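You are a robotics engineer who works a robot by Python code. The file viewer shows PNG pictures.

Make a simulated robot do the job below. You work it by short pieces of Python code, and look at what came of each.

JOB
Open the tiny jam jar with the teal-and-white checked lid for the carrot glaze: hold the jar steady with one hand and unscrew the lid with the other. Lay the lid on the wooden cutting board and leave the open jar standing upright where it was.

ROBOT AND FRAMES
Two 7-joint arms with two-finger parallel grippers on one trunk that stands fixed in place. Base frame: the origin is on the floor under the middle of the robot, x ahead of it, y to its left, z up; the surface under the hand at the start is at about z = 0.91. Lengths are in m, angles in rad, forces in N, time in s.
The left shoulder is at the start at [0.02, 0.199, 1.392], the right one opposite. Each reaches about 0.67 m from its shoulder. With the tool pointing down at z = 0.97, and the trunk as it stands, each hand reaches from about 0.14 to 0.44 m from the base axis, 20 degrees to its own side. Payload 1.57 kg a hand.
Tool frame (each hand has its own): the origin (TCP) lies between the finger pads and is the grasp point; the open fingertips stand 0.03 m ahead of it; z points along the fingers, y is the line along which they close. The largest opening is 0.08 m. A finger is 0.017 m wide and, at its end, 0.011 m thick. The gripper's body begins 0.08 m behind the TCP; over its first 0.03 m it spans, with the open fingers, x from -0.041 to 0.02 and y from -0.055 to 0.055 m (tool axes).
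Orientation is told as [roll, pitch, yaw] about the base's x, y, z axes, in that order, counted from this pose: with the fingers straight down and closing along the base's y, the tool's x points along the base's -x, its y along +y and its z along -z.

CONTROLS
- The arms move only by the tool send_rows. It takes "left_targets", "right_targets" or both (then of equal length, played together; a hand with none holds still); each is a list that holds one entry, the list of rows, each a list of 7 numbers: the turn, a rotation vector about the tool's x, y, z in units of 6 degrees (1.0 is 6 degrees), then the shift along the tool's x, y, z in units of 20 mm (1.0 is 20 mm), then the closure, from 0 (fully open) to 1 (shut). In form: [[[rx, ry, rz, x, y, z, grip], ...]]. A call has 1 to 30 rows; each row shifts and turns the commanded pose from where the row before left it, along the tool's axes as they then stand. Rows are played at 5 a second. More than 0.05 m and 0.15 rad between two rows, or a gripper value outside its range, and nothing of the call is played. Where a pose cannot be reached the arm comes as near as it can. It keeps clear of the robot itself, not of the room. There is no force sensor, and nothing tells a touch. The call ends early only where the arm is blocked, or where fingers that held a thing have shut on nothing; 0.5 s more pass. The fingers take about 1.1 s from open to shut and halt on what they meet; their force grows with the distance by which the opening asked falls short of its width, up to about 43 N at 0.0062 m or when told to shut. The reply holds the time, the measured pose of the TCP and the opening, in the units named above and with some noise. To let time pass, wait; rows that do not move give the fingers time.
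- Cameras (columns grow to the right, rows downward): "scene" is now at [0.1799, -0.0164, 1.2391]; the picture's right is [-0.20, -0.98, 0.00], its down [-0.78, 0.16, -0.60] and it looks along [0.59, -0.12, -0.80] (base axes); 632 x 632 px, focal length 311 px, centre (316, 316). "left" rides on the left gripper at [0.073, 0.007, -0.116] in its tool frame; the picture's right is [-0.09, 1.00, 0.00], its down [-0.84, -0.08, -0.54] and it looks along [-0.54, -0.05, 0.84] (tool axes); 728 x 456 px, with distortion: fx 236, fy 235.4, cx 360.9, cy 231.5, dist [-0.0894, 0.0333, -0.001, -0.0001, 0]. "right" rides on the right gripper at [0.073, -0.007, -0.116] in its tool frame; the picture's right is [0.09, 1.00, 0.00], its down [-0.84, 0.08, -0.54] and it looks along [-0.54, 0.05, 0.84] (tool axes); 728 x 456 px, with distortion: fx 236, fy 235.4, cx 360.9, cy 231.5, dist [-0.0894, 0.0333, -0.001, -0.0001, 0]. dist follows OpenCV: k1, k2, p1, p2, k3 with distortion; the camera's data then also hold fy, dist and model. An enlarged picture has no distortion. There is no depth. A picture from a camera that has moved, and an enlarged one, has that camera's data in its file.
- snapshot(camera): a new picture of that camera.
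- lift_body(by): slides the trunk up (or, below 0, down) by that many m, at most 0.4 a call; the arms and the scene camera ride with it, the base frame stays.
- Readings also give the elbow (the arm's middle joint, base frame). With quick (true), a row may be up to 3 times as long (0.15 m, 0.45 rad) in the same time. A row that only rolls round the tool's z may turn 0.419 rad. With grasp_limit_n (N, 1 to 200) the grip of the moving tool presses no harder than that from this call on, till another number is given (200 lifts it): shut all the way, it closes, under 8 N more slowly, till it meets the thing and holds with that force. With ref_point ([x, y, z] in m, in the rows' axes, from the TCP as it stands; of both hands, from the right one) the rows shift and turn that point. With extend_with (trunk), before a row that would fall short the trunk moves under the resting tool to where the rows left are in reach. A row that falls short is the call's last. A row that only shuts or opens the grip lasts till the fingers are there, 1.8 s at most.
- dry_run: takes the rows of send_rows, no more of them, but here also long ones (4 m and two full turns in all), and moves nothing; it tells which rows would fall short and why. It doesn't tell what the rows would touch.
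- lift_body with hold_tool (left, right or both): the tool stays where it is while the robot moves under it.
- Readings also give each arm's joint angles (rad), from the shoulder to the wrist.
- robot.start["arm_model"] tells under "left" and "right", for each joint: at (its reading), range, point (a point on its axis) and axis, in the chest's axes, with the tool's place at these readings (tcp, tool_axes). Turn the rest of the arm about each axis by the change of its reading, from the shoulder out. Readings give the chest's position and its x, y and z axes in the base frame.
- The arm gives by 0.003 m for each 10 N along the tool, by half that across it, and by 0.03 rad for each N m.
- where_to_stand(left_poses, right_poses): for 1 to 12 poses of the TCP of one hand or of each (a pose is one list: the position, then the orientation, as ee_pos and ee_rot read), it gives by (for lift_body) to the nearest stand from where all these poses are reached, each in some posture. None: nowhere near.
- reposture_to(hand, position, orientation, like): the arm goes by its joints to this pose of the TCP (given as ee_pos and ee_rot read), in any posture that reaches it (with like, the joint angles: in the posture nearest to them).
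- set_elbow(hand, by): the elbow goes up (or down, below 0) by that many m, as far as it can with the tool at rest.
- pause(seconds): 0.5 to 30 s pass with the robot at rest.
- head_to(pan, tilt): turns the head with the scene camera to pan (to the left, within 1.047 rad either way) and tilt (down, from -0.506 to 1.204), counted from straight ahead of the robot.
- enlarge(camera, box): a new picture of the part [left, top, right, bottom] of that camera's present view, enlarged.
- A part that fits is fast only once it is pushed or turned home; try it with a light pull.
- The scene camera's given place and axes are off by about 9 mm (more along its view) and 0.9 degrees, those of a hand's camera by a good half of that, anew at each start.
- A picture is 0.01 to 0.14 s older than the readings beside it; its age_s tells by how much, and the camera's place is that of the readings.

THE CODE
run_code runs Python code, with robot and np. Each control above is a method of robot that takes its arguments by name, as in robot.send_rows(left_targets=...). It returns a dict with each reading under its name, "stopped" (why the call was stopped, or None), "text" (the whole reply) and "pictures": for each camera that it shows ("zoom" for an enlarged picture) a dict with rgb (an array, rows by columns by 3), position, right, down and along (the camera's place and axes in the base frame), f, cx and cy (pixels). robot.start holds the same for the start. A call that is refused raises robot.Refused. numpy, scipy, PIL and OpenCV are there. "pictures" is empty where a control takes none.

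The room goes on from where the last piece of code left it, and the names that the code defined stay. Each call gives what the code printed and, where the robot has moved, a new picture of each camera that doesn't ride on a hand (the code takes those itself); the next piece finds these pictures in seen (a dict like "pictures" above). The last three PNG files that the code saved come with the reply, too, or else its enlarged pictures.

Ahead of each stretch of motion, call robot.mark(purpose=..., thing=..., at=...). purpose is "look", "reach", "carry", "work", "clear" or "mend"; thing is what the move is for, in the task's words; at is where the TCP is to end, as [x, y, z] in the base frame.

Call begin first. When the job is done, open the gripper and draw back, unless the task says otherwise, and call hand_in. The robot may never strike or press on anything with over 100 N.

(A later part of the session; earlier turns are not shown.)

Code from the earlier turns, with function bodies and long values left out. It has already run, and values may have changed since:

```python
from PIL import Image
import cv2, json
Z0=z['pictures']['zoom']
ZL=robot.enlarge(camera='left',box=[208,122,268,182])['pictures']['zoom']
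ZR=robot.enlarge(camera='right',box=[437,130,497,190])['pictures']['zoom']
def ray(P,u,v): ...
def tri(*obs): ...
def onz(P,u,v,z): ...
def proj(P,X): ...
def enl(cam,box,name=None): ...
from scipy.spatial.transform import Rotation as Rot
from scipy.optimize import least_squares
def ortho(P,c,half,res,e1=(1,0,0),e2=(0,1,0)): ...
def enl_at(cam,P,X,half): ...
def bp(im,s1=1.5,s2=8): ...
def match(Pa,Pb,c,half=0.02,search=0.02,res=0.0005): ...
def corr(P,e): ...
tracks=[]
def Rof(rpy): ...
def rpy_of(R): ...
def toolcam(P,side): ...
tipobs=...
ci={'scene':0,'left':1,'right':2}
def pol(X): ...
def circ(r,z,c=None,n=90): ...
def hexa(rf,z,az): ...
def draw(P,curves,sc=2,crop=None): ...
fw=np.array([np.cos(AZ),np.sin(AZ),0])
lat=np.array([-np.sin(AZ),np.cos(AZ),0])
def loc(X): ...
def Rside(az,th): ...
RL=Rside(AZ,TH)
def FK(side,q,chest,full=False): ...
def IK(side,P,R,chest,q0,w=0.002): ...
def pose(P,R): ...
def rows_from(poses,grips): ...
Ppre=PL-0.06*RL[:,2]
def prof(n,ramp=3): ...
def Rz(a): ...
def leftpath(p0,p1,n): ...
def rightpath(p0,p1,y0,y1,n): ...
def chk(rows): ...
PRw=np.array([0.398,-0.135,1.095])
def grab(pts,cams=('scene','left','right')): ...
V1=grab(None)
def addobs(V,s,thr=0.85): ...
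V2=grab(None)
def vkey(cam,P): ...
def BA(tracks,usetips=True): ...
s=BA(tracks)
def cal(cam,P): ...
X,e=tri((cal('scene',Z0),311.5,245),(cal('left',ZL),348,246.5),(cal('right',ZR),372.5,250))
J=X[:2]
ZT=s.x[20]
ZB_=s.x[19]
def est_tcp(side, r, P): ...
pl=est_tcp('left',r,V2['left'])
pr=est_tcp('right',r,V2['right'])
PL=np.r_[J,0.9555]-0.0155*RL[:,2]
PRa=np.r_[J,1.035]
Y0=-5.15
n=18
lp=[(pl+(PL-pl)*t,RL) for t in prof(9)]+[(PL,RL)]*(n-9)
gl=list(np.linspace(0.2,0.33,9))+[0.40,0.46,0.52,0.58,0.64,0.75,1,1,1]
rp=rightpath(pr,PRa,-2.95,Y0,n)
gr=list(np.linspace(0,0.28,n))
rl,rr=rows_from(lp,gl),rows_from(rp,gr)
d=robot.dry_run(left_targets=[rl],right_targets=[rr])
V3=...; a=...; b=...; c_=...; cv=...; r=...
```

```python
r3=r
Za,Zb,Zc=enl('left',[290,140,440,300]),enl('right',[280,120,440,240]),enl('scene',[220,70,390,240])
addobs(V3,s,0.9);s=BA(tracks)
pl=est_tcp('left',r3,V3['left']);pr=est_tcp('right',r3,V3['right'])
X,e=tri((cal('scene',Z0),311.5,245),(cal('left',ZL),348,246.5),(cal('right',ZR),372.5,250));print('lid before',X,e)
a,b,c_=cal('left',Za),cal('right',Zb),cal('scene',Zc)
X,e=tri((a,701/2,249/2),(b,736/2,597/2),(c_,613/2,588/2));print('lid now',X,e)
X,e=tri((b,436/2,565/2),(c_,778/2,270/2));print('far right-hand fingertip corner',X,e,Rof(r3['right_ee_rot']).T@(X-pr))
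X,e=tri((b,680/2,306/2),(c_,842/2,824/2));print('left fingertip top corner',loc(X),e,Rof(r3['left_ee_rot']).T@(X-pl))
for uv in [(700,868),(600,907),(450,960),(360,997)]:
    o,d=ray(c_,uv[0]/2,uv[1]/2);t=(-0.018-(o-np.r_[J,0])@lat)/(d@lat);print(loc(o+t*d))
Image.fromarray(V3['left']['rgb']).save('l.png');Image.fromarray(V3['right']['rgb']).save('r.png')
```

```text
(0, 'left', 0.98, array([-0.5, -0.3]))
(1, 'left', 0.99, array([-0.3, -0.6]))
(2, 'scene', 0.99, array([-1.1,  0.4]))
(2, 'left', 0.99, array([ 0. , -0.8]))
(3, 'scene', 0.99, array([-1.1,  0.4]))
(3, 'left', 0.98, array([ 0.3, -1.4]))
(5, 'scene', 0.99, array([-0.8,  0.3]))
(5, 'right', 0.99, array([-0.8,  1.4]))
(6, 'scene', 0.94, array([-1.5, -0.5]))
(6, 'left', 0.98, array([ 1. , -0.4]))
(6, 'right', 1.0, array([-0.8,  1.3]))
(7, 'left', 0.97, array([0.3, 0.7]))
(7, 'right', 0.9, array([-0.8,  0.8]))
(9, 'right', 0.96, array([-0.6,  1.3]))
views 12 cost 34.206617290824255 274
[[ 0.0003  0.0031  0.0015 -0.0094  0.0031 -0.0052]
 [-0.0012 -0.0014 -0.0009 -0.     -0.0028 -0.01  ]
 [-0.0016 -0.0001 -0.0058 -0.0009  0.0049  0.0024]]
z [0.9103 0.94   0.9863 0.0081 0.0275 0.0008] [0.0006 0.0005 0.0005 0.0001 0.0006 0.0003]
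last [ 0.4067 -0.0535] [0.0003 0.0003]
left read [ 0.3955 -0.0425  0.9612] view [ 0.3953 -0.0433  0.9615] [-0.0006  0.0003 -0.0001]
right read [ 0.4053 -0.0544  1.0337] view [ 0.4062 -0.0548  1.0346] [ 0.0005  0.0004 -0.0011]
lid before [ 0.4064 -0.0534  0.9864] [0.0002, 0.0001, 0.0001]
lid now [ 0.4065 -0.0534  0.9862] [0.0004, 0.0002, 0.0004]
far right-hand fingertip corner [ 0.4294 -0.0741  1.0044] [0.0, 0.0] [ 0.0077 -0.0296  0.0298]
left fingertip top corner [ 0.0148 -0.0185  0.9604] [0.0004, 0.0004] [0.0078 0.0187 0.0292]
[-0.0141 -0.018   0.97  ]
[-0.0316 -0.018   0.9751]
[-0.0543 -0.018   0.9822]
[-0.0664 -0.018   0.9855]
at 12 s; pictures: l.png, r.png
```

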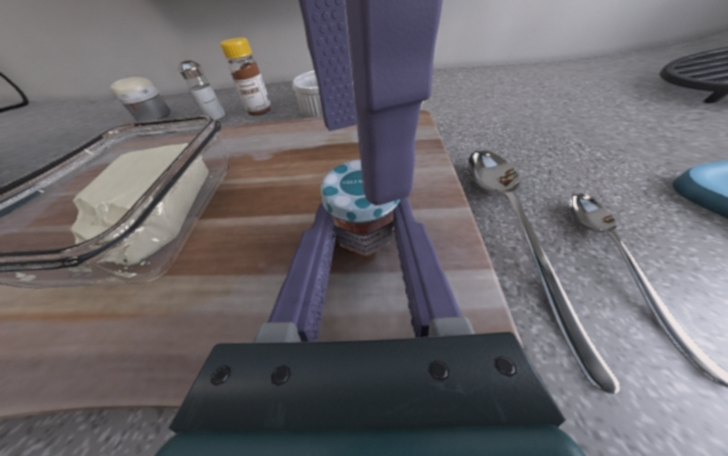

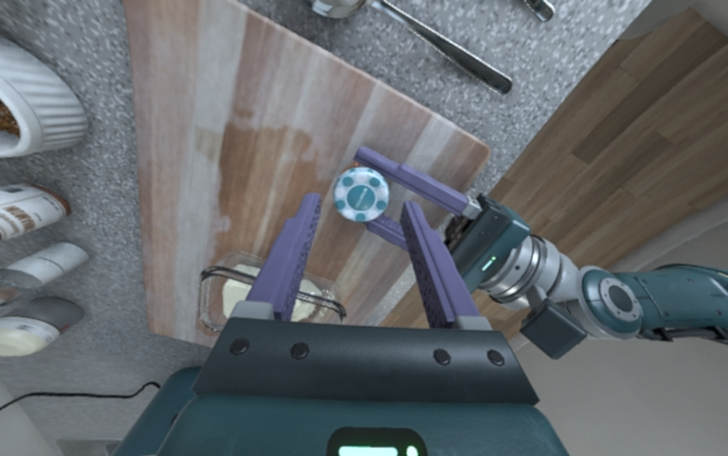

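```python
b=cal('right',enl('right',[450,200,660,380]));c_=cal('scene',enl('scene',[0,0,260,260]))
LC=cal('left',V3['left'])
def box(P,w=0.022,h=0.022,d0=0.004,d1=-0.024):
    cs=np.array([P['position']+sx*w*P['right']+sy*h*P['down']+dd*P['along'] for dd in(d0,d1) for sx,sy in((-1,-1),(1,-1),(1,1),(-1,1))])
    return cs
cs=box(LC);print(np.array([loc(c) for c in cs]))
cv=[(cs[[0,1,2,3,0]],(255,0,0)),(cs[[4,5,6,7,4]],(0,255,0))]+[(cs[[i,i+4]],(255,255,0)) for i in range(4)]
Image.fromarray(draw(b,cv)).save('b.png');Image.fromarray(draw(c_,cv,1)).save('c.png')
cr=box(cal('right',V3['right']))-[0,0,0.026];print([pol(c) for c in cr])
PG=np.r_[0.4065,-0.0535,pr[2]-0.026]
ps=[(pr,Rof([0,0,Y0])),(PG,Rof([0,0,Y0]))]+[(PG,Rof([0,0,y])) for y in np.linspace(Y0,0.7,29)[1:]]
print(robot.dry_run(right_targets=[rows_from(ps,[0.33]+[0.45]*29)])['text'])
```

```text
[[-0.0841  0.0156  1.0803]
 [-0.0849 -0.0282  1.0767]
 [-0.1186 -0.0253  1.0485]
 [-0.1177  0.0186  1.052 ]
 [-0.1022  0.0142  1.1016]
 [-0.103  -0.0296  1.0981]
 [-0.1366 -0.0267  1.0698]
 [-0.1358  0.0172  1.0734]]
[(0.0971, -95.3, 1.1141), (0.0963, -121.6, 1.1145), (0.0606, -128.8, 1.1383), (0.0619, -86.7, 1.1379), (0.1119, -97.1, 1.1376), (0.1111, -119.8, 1.138), (0.075, -124.8, 1.1618), (0.0762, -91.0, 1.1614)]
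every row is in reach
at 12 s; pictures: scene, b.png, c.png
```

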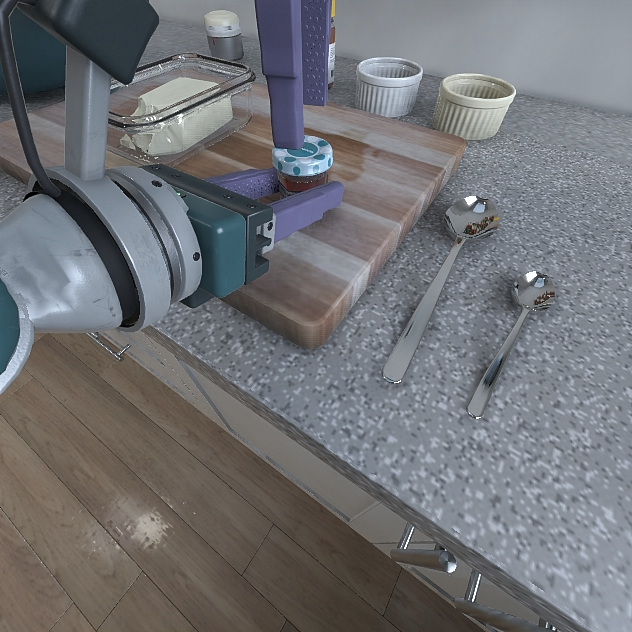

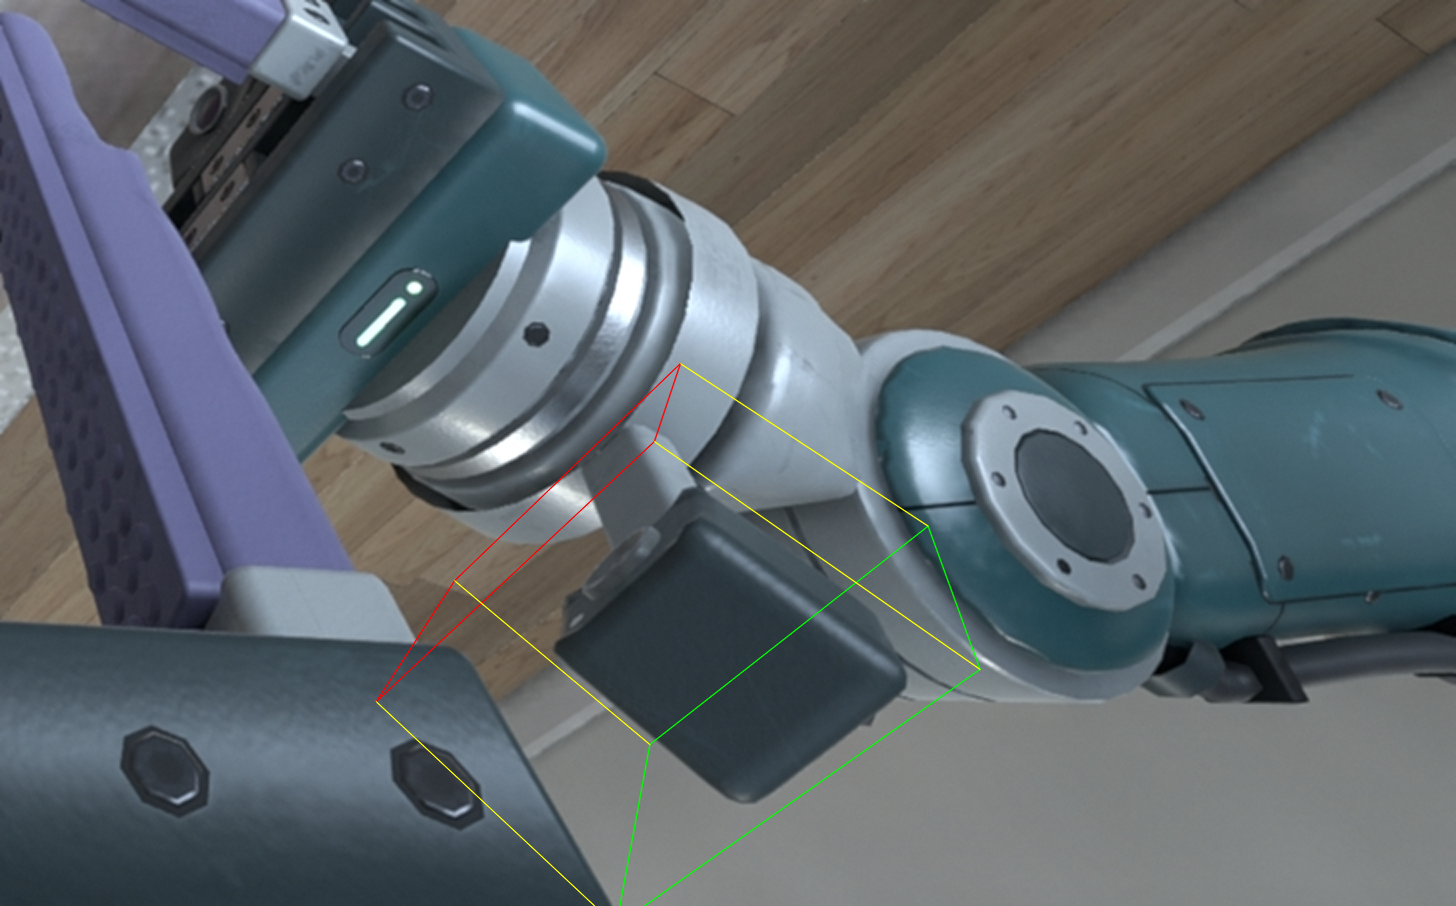

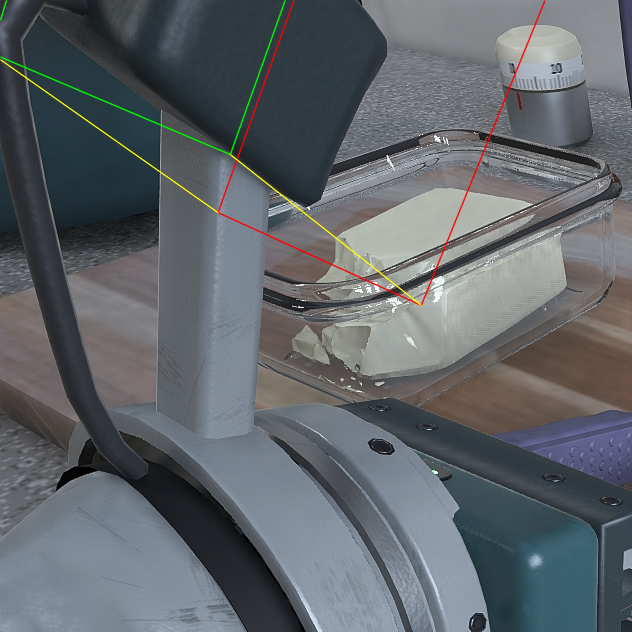

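```python
RG=Rof([0,0,Y0])
rp=[(pr+(PG-pr)*t,RG) for t in prof(5,2)]+[(PG,RG)]*5
gr=list(np.linspace(0.29,0.33,5))+[0.38,0.44,0.5,0.6,1]
robot.mark(purpose='reach',thing='lid of the jam jar',at=[float(v) for v in PG])
r=robot.send_rows(right_targets=[rows_from(rp,gr)]);print(r['text']);print(PG)
ZT=0.9863;ZB_=0.94;J=np.array([0.4065,-0.0534])
hist=[]
def look(ov=True):
    Z=(enl('left',[290,140,440,300]),enl('right',[280,140,440,270]),enl('scene',[240,100,370,230]));hist.append((r,Z))
    cv=[(circ(0.0222,ZT-0.008),(255,255,0)),(circ(0.0113,ZT),(255,0,0))] if ov else []
    for n,c,P in zip('abc',('left','right','scene'),Z): Image.fromarray(draw(cal(c,P),cv,1)).save(n+'.png')
look()
```

```text
time_s: 14.6
left_ee_pos: [0.3955, -0.0422, 0.9612]
left_ee_rot: [0.011, 1.272, 2.403]
left_gripper_width: 0.0362
left_joint angles: [0.024, 0.024, -0.456, 1.719, 0.593, -0.541, 2.564]
left_elbow: [0.0489, 0.1932, 1.0151]
right_ee_pos: [0.4067, -0.0519, 1.0097]
right_ee_rot: [0.003, 0.004, 1.138]
right_gripper_width: 0.0443
right_joint angles: [1.426, 0.182, -1.464, 1.14, -1.731, 1.588, 2.951]
right_elbow: [0.2579, -0.2185, 1.2224]
right joints allow a turn about the tool's z of: [0.0, -5.934]
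trunk travel left (down, up): [-0.627, 0.613]
chest position: [0.0002, -0.0007, 1.2525]
chest axes: [[1.0, 0.0, 0.0], [0.0, 1.0, 0.0001], [0.0, -0.0001, 1.0]]
head pan, tilt: [-0.202, 0.927]
[ 0.4065 -0.0535  1.0083]
at 15 s; pictures: scene, a.png, b.png, c.png
```

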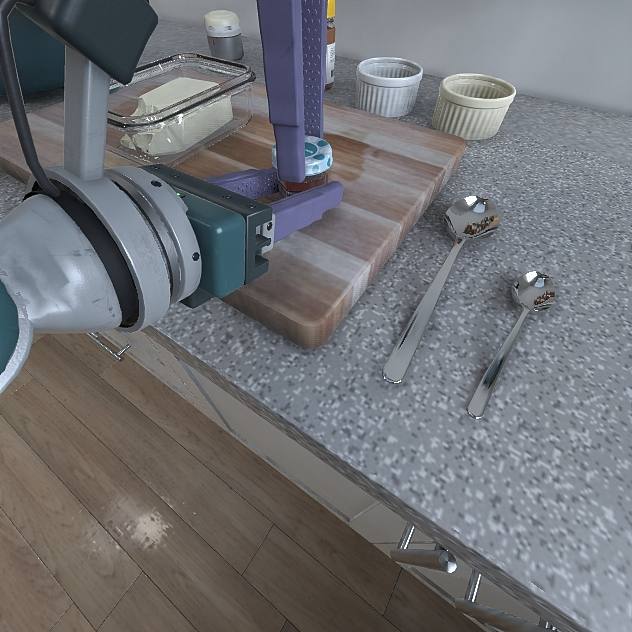

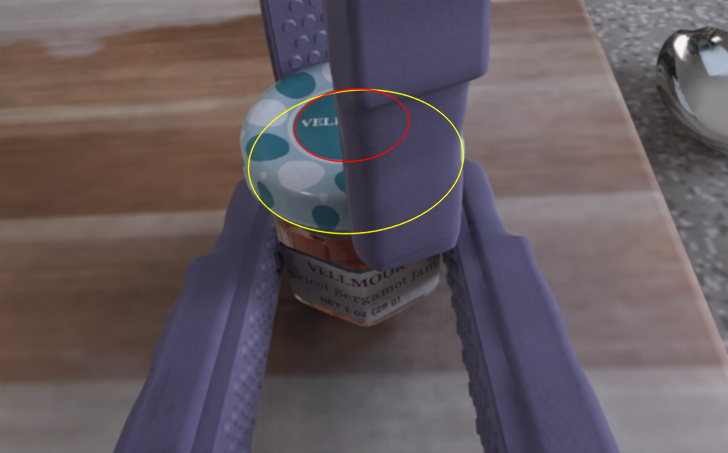

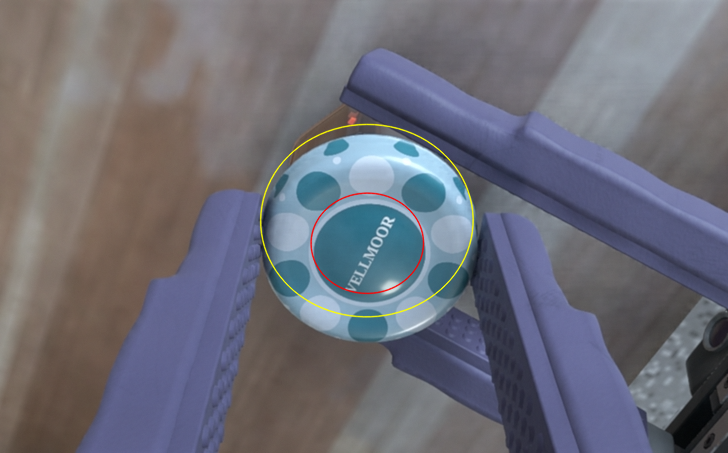

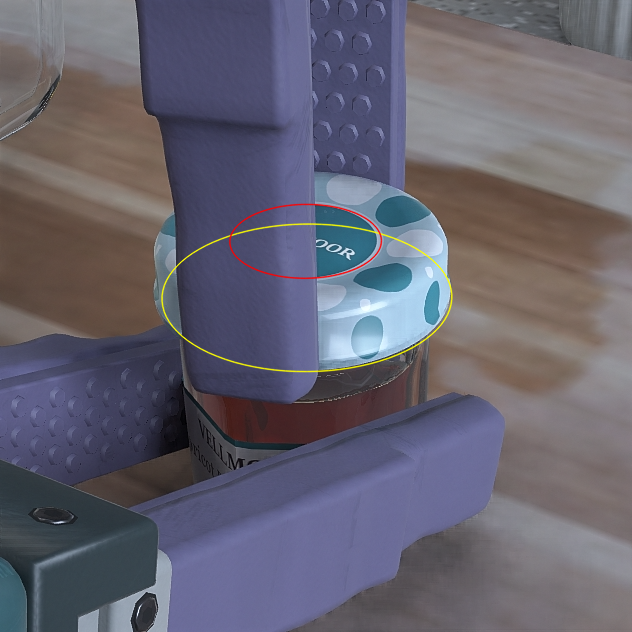

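```python
E=s.x[:18].reshape(3,6)
def disc(P,seed):
    im=P['rgb'].astype(float);g=cv2.GaussianBlur(im[...,0],(0,0),1.0)
    pts=[]
    for a in np.linspace(0,2*np.pi,120,endpoint=False):
        rr=np.arange(seed[2]*0.8,seed[2]*1.2,0.25)
        v=cv2.remap(g.astype(np.float32),(seed[0]+rr*np.cos(a)-.5).astype(np.float32)[None],(seed[1]+rr*np.sin(a)*seed[3]-.5).astype(np.float32)[None],cv2.INTER_LINEAR)[0]
        k=np.argmax(np.convolve(np.gradient(v),np.ones(5),'same'));pts.append((seed[0]+rr[k]*np.cos(a),seed[1]+rr[k]*np.sin(a)*seed[3]))
    return np.array(pts)
def lid_in_tool(P,seed=(369,253,57,0.89)):
    Q=corr(toolcam(P,'right'),E[2]);pts=disc(P,seed)
    def f(x): return np.array([np.linalg.norm(onz(Q,u,v,x[2])[:2]-x[:2])-0.01125 for u,v in pts])
    o=least_squares(f,[0,0,0.022],loss='cauchy',f_scale=0.0001);return o.x,np.median(np.abs(o.fun))
print(lid_in_tool(hist[-1][1][1]))
print('before',lid_in_tool(Zb,(368,298,53,0.92)))
Q=corr(toolcam(hist[-1][1][1],'right'),E[2])
for uv,y in(((257,193),-0.0222),((484,213),0.0222),((471,280),0.0222)):
    o,d=ray(Q,*uv);print(o+d*(0.029-o[2])/d[2])
```

```text
(array([-0.0005,  0.0001,  0.0229]), np.float64(2.0402791971948185e-05))
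before (array([-0.0015, -0.    ,  0.0478]), np.float64(2.5489260592911032e-05))
[ 0.0082 -0.0234  0.029 ]
[0.008  0.0228 0.029 ]
[-0.0079  0.0228  0.029 ]
at 15 s; pictures: none, as the robot has not moved
```

```python
yaw=Y0
def turn(ang,n,rise,ramp=3):
    d=np.diff(prof(n,ramp));return [[0,0,float(-ang*t/np.radians(6)),0,0,float(-rise*t/0.02),1] for t in d]
robot.mark(purpose='work',thing='lid of the jam jar',at=[float(v) for v in PG+[0,0,0.001]])
rows=turn(np.pi,14,0.001)
try:
    r=robot.send_rows(right_targets=[rows])
except robot.Refused as ex:
    print('refused',ex)
    rows=turn(np.pi,24,0.001,2);print(chk(rows))
    r=robot.send_rows(right_targets=[rows])
print(r['text']);yaw+=np.pi
look();print(lid_in_tool(hist[-1][1][1]))
```

```text
time_s: 17.8
left_ee_pos: [0.3955, -0.0422, 0.9612]
left_ee_rot: [0.006, 1.271, 2.397]
left_gripper_width: 0.0362
left_joint angles: [0.024, 0.023, -0.456, 1.719, 0.59, -0.543, 2.564]
left_elbow: [0.0489, 0.1932, 1.0151]
right_ee_pos: [0.407, -0.0521, 1.0115]
right_ee_rot: [0.002, 0.001, -2.005]
right_gripper_width: 0.0443
right_joint angles: [1.48, 0.188, -1.555, 1.15, -1.653, 1.532, -0.175]
right_elbow: [0.2566, -0.22, 1.2323]
right joints allow a turn about the tool's z of: [3.142, -2.793]
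trunk travel left (down, up): [-0.627, 0.613]
chest position: [0.0003, -0.0006, 1.2525]
chest axes: [[1.0, 0.0, 0.0002], [0.0, 1.0, 0.0001], [-0.0002, -0.0001, 1.0]]
head pan, tilt: [-0.202, 0.927]
(array([-0.0005,  0.0001,  0.0229]), np.float64(1.981762046249485e-05))
at 18 s; pictures: scene, a.png, b.png, c.png
```

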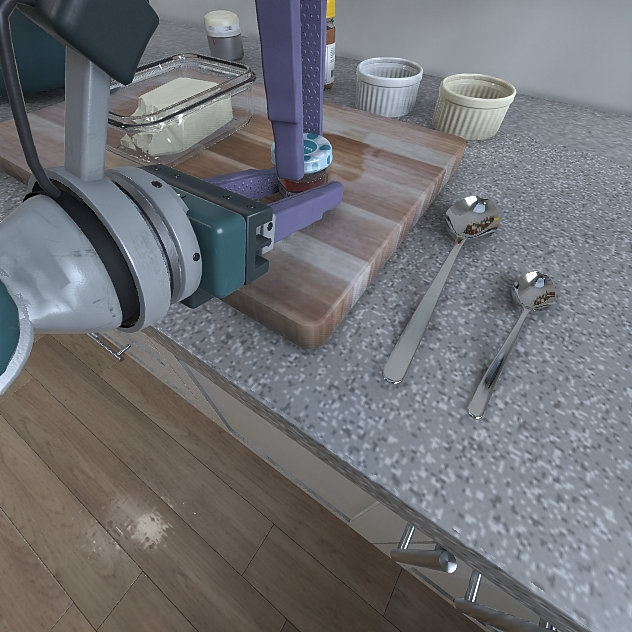

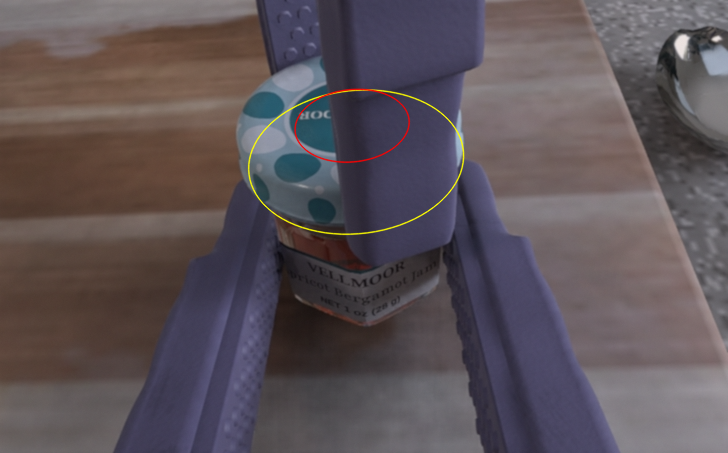

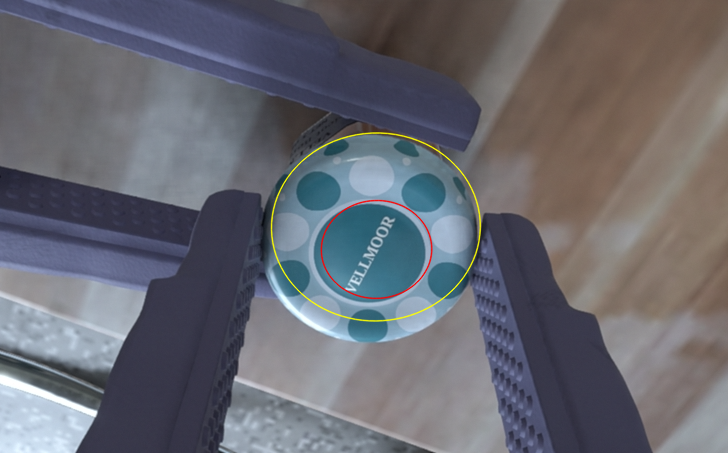

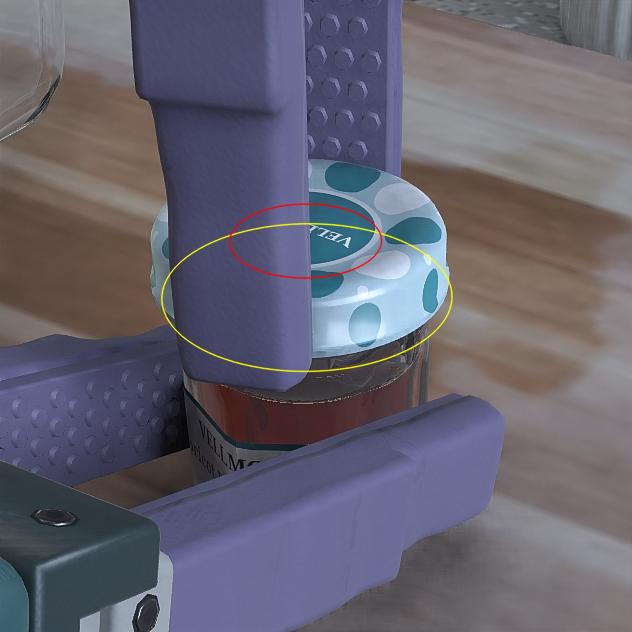

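```python
robot.mark(purpose='work',thing='lid of the jam jar',at=[0.4065,-0.053,1.014])
r=robot.send_rows(right_targets=[[[0,0,0,0,0,-0.075,1]]*2]);print(r['text'])
look();print(lid_in_tool(hist[-1][1][1]))
def shift(A,B,box,m=30):
    l,t,rr,b=box;a=bp(A['rgb'],0.8,6);bb=bp(B['rgb'],0.8,6)
    mm=cv2.matchTemplate(bb[t-m:b+m,l-m:rr+m],a[t:b,l:rr],cv2.TM_CCOEFF_NORMED);_,mx,_,(i,j)=cv2.minMaxLoc(mm);return round(mx,2),i-m,j-m
for k in(-2,-1):
    A,B=hist[k-1][1][2],hist[k][1][2]
    print('lid',shift(A,B,(330,170,440,330)),'label',shift(A,B,(185,420,280,470)),'left finger',shift(A,B,(430,385,510,450)))
```

```text
time_s: 18.6
left_ee_pos: [0.395, -0.0423, 0.9612]
left_ee_rot: [0.008, 1.271, 2.399]
left_gripper_width: 0.0362
left_joint angles: [0.024, 0.024, -0.457, 1.721, 0.593, -0.541, 2.562]
left_elbow: [0.0489, 0.1932, 1.0151]
right_ee_pos: [0.4055, -0.0535, 1.0134]
right_ee_rot: [0.002, 0.0, -2.008]
right_gripper_width: 0.0443
right_joint angles: [1.485, 0.19, -1.553, 1.157, -1.651, 1.539, -0.166]
right_elbow: [0.2612, -0.2193, 1.2307]
right joints allow a turn about the tool's z of: [3.142, -2.793]
trunk travel left (down, up): [-0.627, 0.613]
chest position: [0.0002, -0.0007, 1.2524]
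chest axes: [[1.0, 0.0, 0.0], [0.0, 1.0, 0.0], [0.0, 0.0, 1.0]]
head pan, tilt: [-0.202, 0.927]
(array([-0.0005,  0.0001,  0.0229]), np.float64(2.240774487547413e-05))
lid (0.48, -2, -13) label (0.97, 1, 1) left finger (0.98, 0, 1)
lid (0.96, 2, -12) label (1.0, 0, 0) left finger (0.99, 0, 0)
at 19 s; pictures: scene, a.png, b.png, c.png
```

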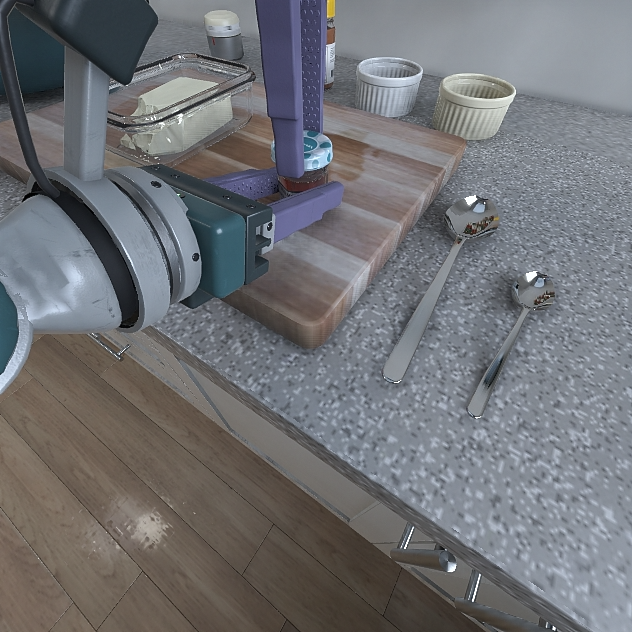

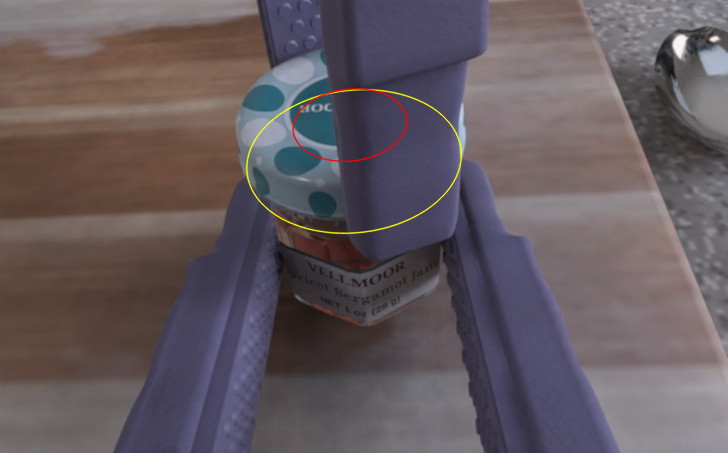

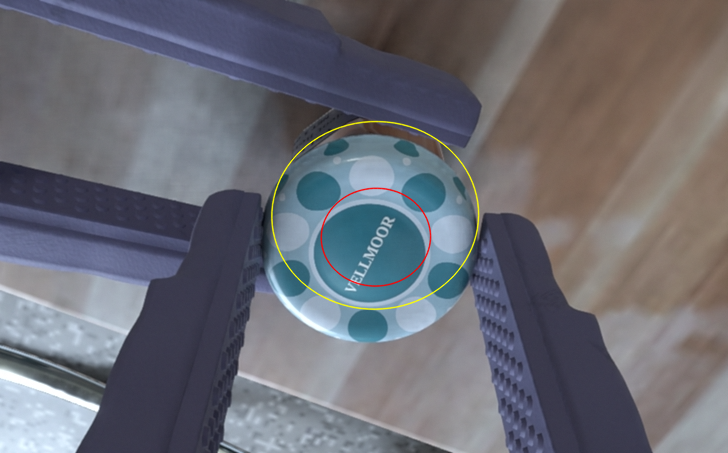

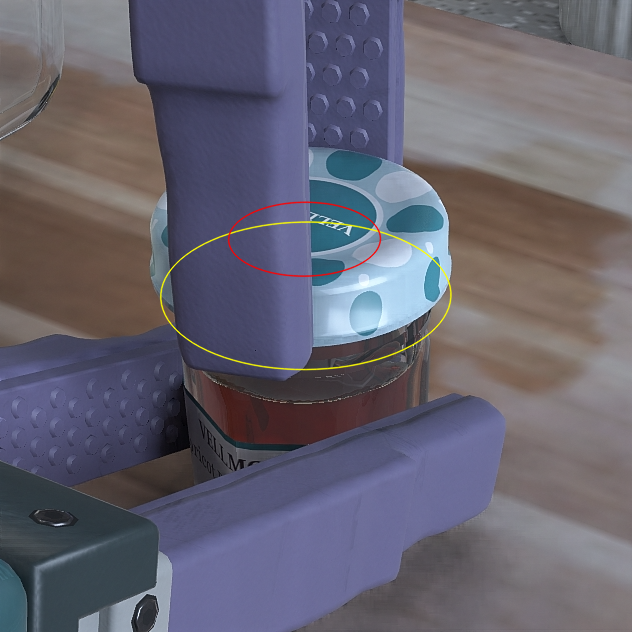

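```python
P0=np.array([0.4064,-0.053,1.0136]);P3=np.r_[J,0.9708]+0.072*fw-0.02*lat
P1=np.r_[P0[:2],1.052];P2=np.r_[P3[:2],1.056]
tt=np.linspace(0,1,400)[:,None];B=(1-tt)**3*P0+3*(1-tt)**2*tt*P1+3*(1-tt)*tt**2*P2+tt**3*P3
L=np.r_[0,np.cumsum(np.linalg.norm(np.diff(B,axis=0),axis=1))]
v=np.array([.35,.6,.85,1,1,1,1,1,1,.9,.7,.5,.3,.15]);u=np.r_[0,np.cumsum(v)]/v.sum()
w=np.clip((u-0.08)/0.75,0,1);w=w*w*(3-2*w)
rp=[(np.array([np.interp(a*L[-1],L,B[:,k]) for k in range(3)]),Rof([0,0,yaw+0.55*b])) for a,b in zip(u,w)]
rows=rows_from(rp,[1]*len(v));print(chk(rows))
d=robot.dry_run(right_targets=[rows]);print(d['text'])
if d['text'].startswith('every'):
    robot.mark(purpose='carry',thing='lid of the jam jar',at=[float(x) for x in P3])
    r=robot.send_rows(right_targets=[rows]);print(r['text']);print(P3);yaw+=0.55
    Za,Zb,Zc=enl('left',[300,110,480,270]),enl('right',[280,140,440,270]),enl('scene',[260,90,420,230])
    print(lid_in_tool(Zb))
    cv=[(circ(0.0222,ZB_,P3[:2]),(255,255,0)),(circ(0.0113,ZB_+0.008,P3[:2]),(255,0,0))]
    for n,c,P in zip('abc',('left','right','scene'),(Za,Zb,Zc)): Image.fromarray(draw(cal(c,P),cv,2)).save(n+'.png')
```

```text
(14, np.float64(0.1045106166970198), np.float64(0.013097332353846799))
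every row is in reach
time_s: 21.7
left_ee_pos: [0.3954, -0.0425, 0.9612]
left_ee_rot: [0.008, 1.271, 2.397]
left_gripper_width: 0.0362
left_joint angles: [0.024, 0.023, -0.457, 1.719, 0.592, -0.543, 2.564]
left_elbow: [0.0489, 0.1932, 1.0151]
right_ee_pos: [0.4452, -0.1166, 0.9707]
right_ee_rot: [0.002, 0.001, -1.457]
right_gripper_width: 0.0443
right_joint angles: [1.405, 0.23, -1.576, 0.874, -1.667, 1.435, -1.033]
right_elbow: [0.2552, -0.2253, 1.215]
right joints allow a turn about the tool's z of: [4.014, -1.92]
trunk travel left (down, up): [-0.627, 0.613]
chest position: [0.0002, -0.0007, 1.2525]
chest axes: [[1.0, 0.0, 0.0], [0.0, 1.0, 0.0], [0.0, 0.0, 1.0]]
head pan, tilt: [-0.202, 0.927]
[ 0.4455 -0.1171  0.9708]
(array([-0.0005,  0.0001,  0.0229]), np.float64(1.8659867428002554e-05))
at 22 s; pictures: scene, a.png, b.png, c.png
```

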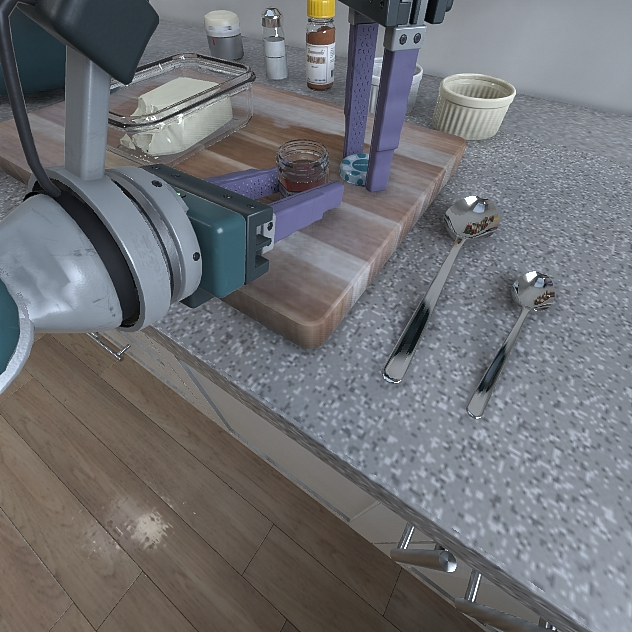

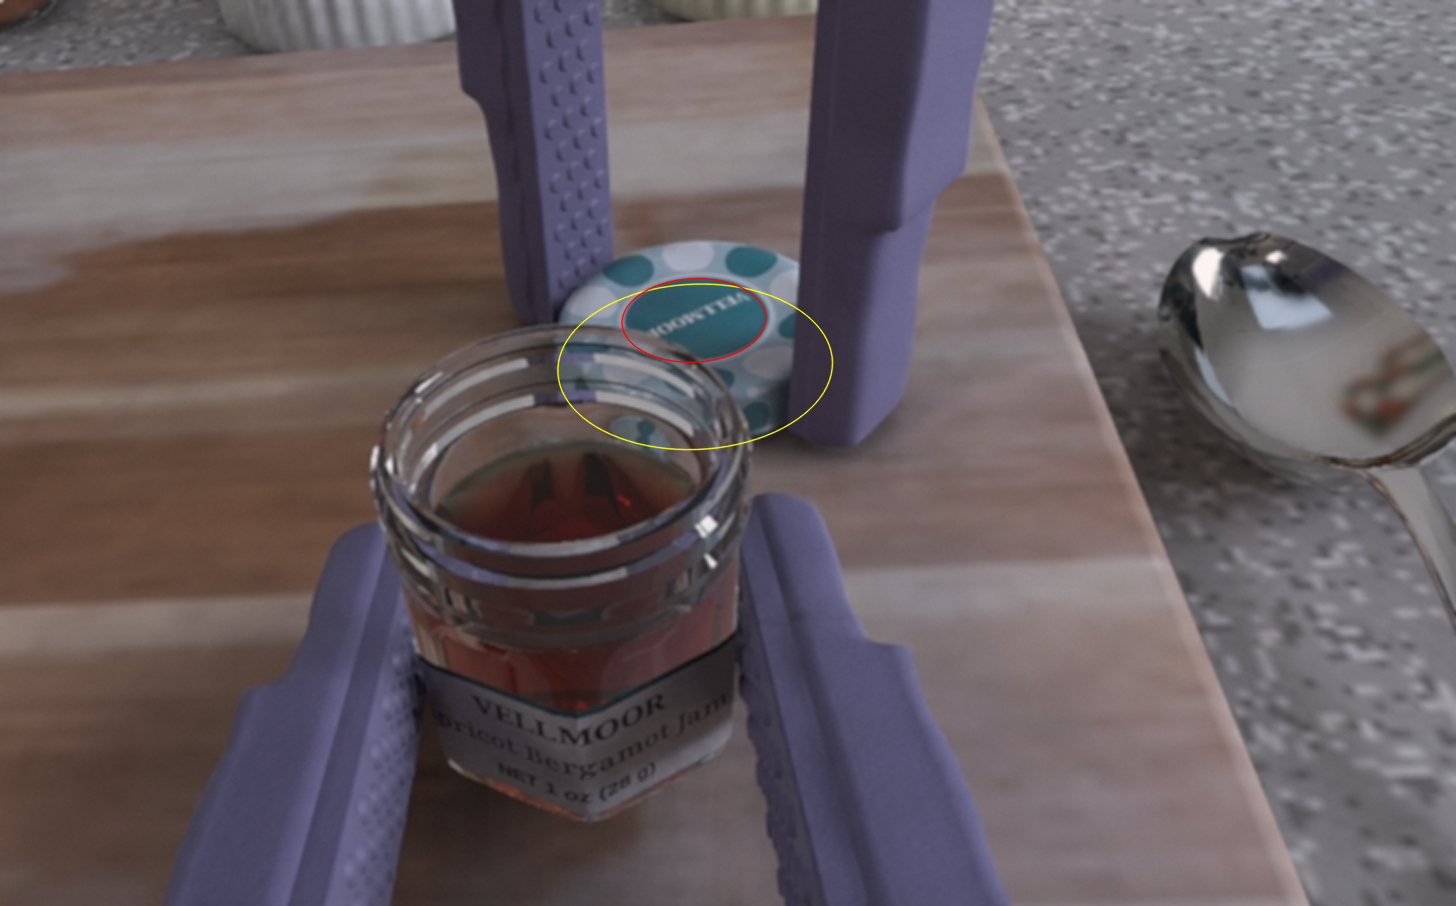

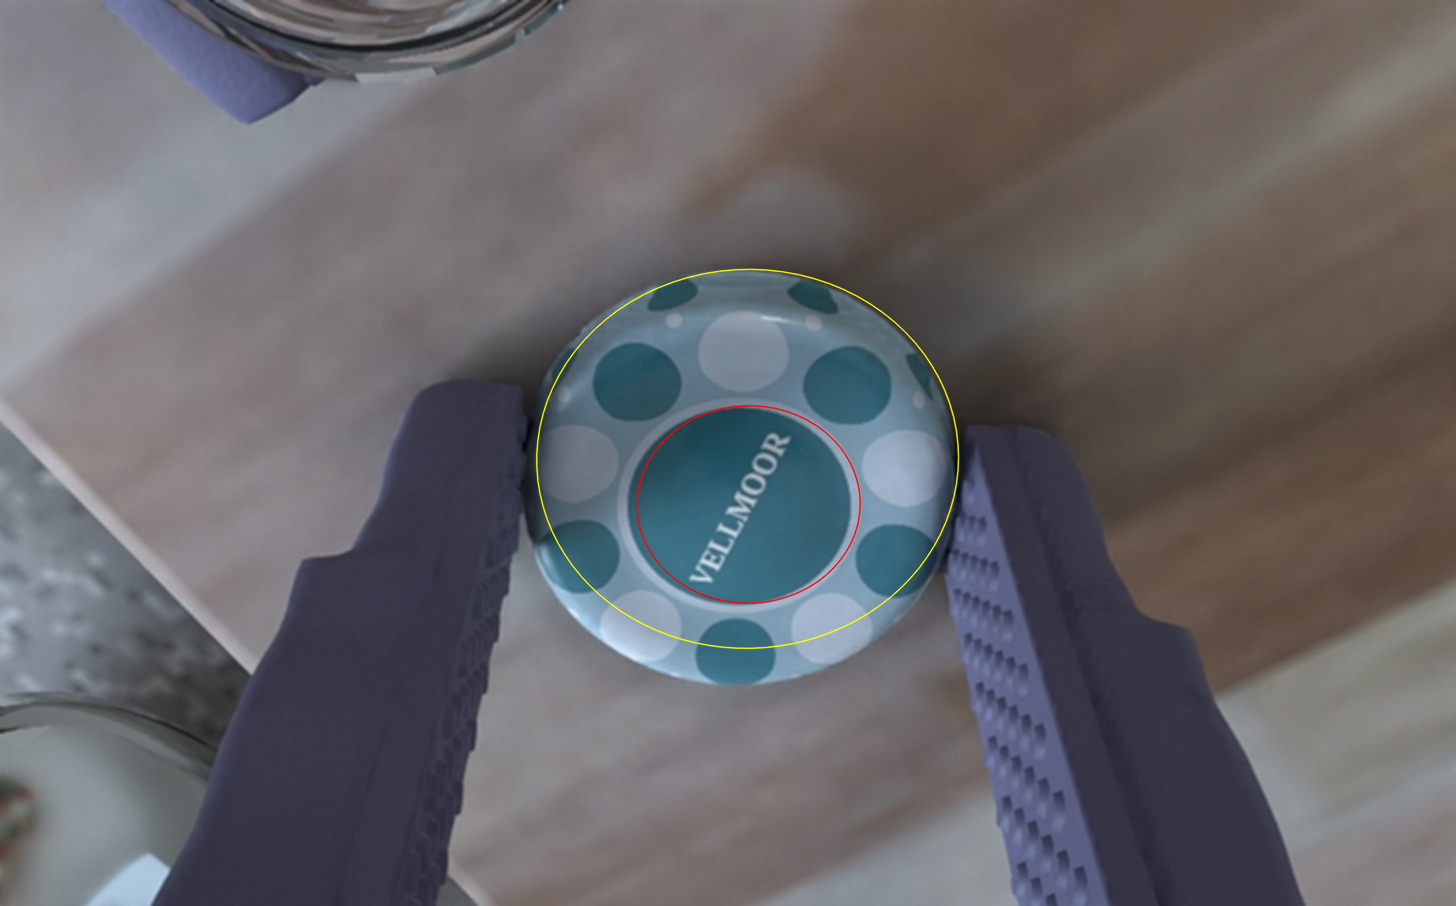

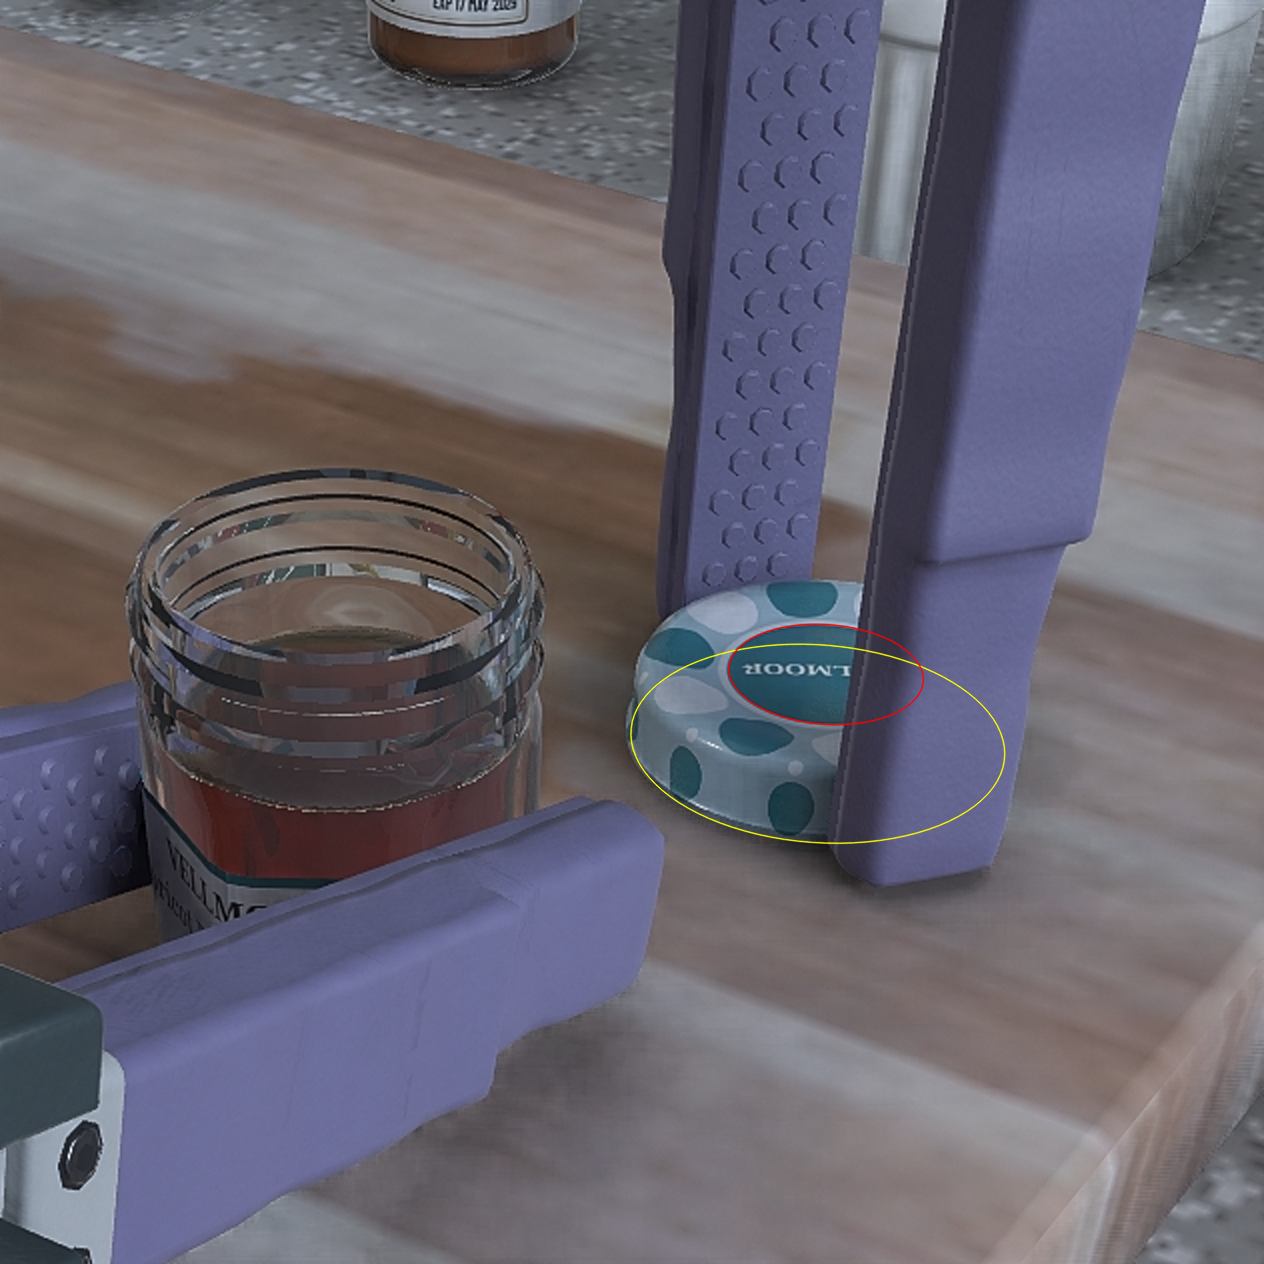

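```python
Rr=Rof([0,0,yaw]);u=prof(9)
lp=[(PL,RL)]*5+[(PL-0.08*t*RL[:,2]+np.array([0,0,0.03])*t*t,RL) for t in u]
rp=[(P3,Rr)]*5+[(P3+np.array([0,0,0.12])*t+np.array([-0.025,-0.05,0])*t*t,Rr) for t in u]
gl=[0.6,0.5,0.42,0.34,0.27]+[0.2,0.13,0.06]+[0]*6
gr=[0.5,0.42,0.35,0.29,0.25]+[0.2,0.13,0.06]+[0]*6
rl,rr=rows_from(lp,gl),rows_from(rp,gr)
d=robot.dry_run(left_targets=[rl],right_targets=[rr]);print(d['text'])
if d['text'].startswith('every'):
    robot.mark(purpose='clear',thing='jam jar and its lid',at=[float(x) for x in rp[-1][0]])
    r=robot.send_rows(left_targets=[rl],right_targets=[rr]);print(r['text'])
    c_=cal('scene',enl('scene',[255,105,405,235]));a=cal('left',enl('left',[290,90,450,220]))
    cv=[(hexa(0.0172,ZB_+0.002,167),(0,255,0))]
    Image.fromarray(draw(c_,cv,1)).save('c.png');Image.fromarray(draw(a,cv,1)).save('a.png')
    S=robot.snapshot(camera='scene')['pictures']['scene']
    Image.fromarray(np.hstack([V1['scene']['rgb'],S['rgb']])).save('b.png')
```

```text
every row is in reach
time_s: 26.2
left_ee_pos: [0.3395, 0.0106, 1.0141]
left_ee_rot: [0.005, 1.271, 2.398]
left_gripper_width: 0.0803
left_joint angles: [-0.222, 0.126, -0.316, 2.217, 0.592, -0.796, 2.623]
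left_elbow: [-0.0085, 0.2201, 1.0154]
right_ee_pos: [0.4199, -0.1663, 1.0901]
right_ee_rot: [0.002, 0.002, -1.454]
right_gripper_width: 0.08
right_joint angles: [1.641, 0.518, -1.487, 1.251, -1.552, 1.698, -0.949]
right_elbow: [0.2395, -0.2943, 1.2721]
left joints allow a turn about the tool's z of: [6.283, -0.698]
right joints allow a turn about the tool's z of: [3.84, -1.92]
trunk travel left (down, up): [-0.627, 0.613]
chest position: [-0.0004, 0.0001, 1.2538]
chest axes: [[1.0, 0.0, 0.0], [0.0, 1.0, 0.0], [0.0, 0.0, 1.0]]
head pan, tilt: [-0.202, 0.927]
at 26 s; pictures: scene, c.png, a.png, b.png
```

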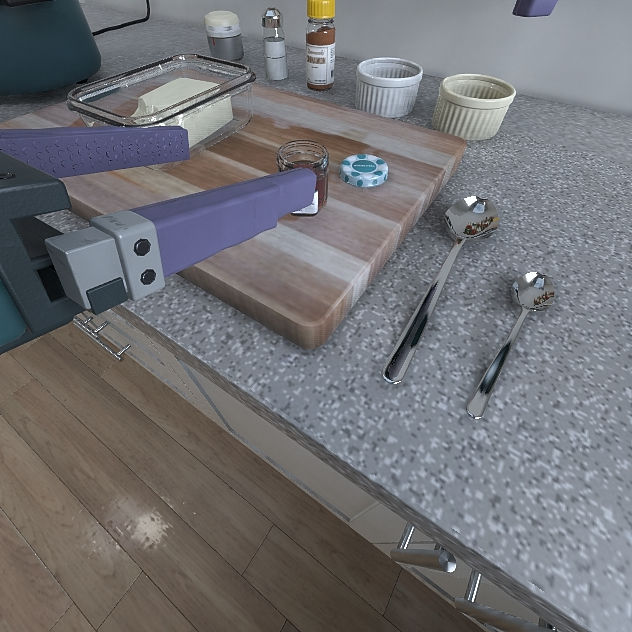

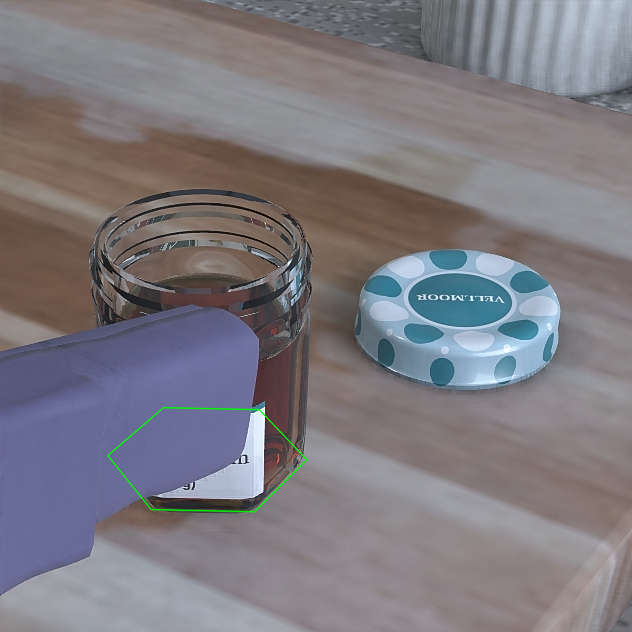

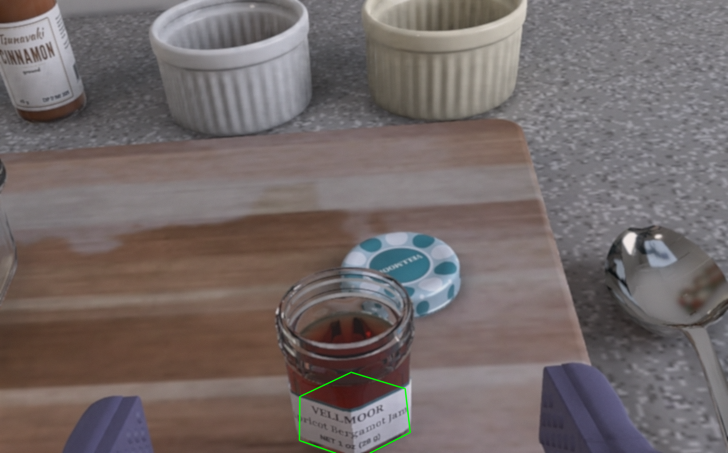

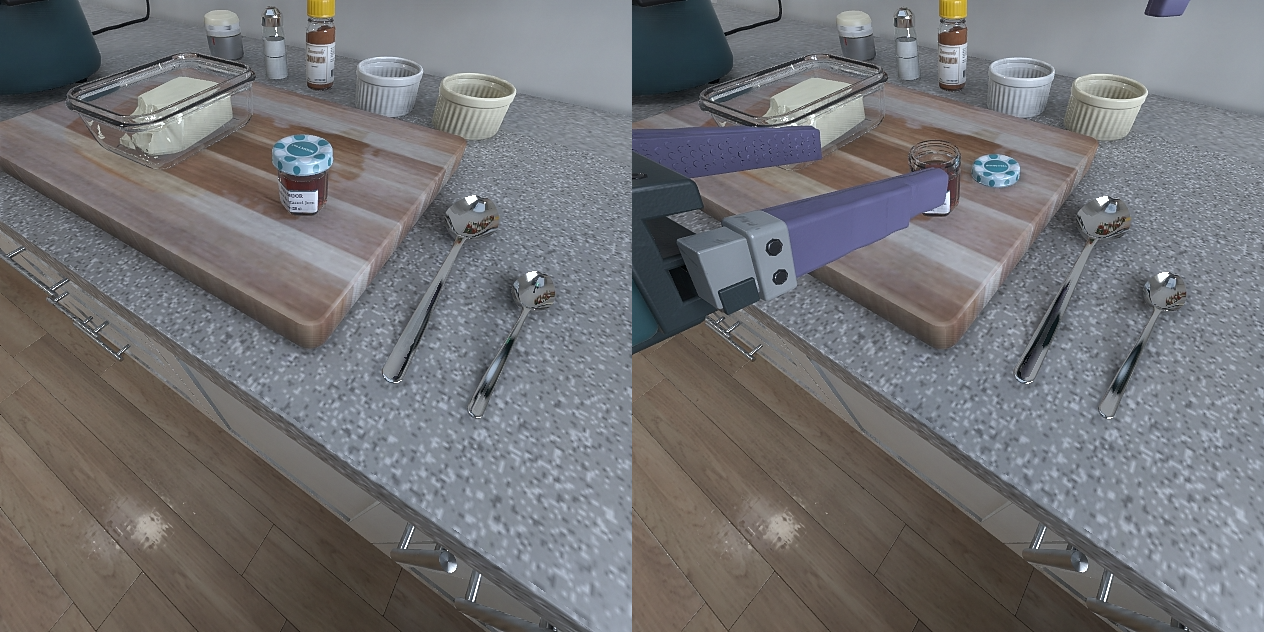

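Request:
hand_in()

```text
Handed in.
```

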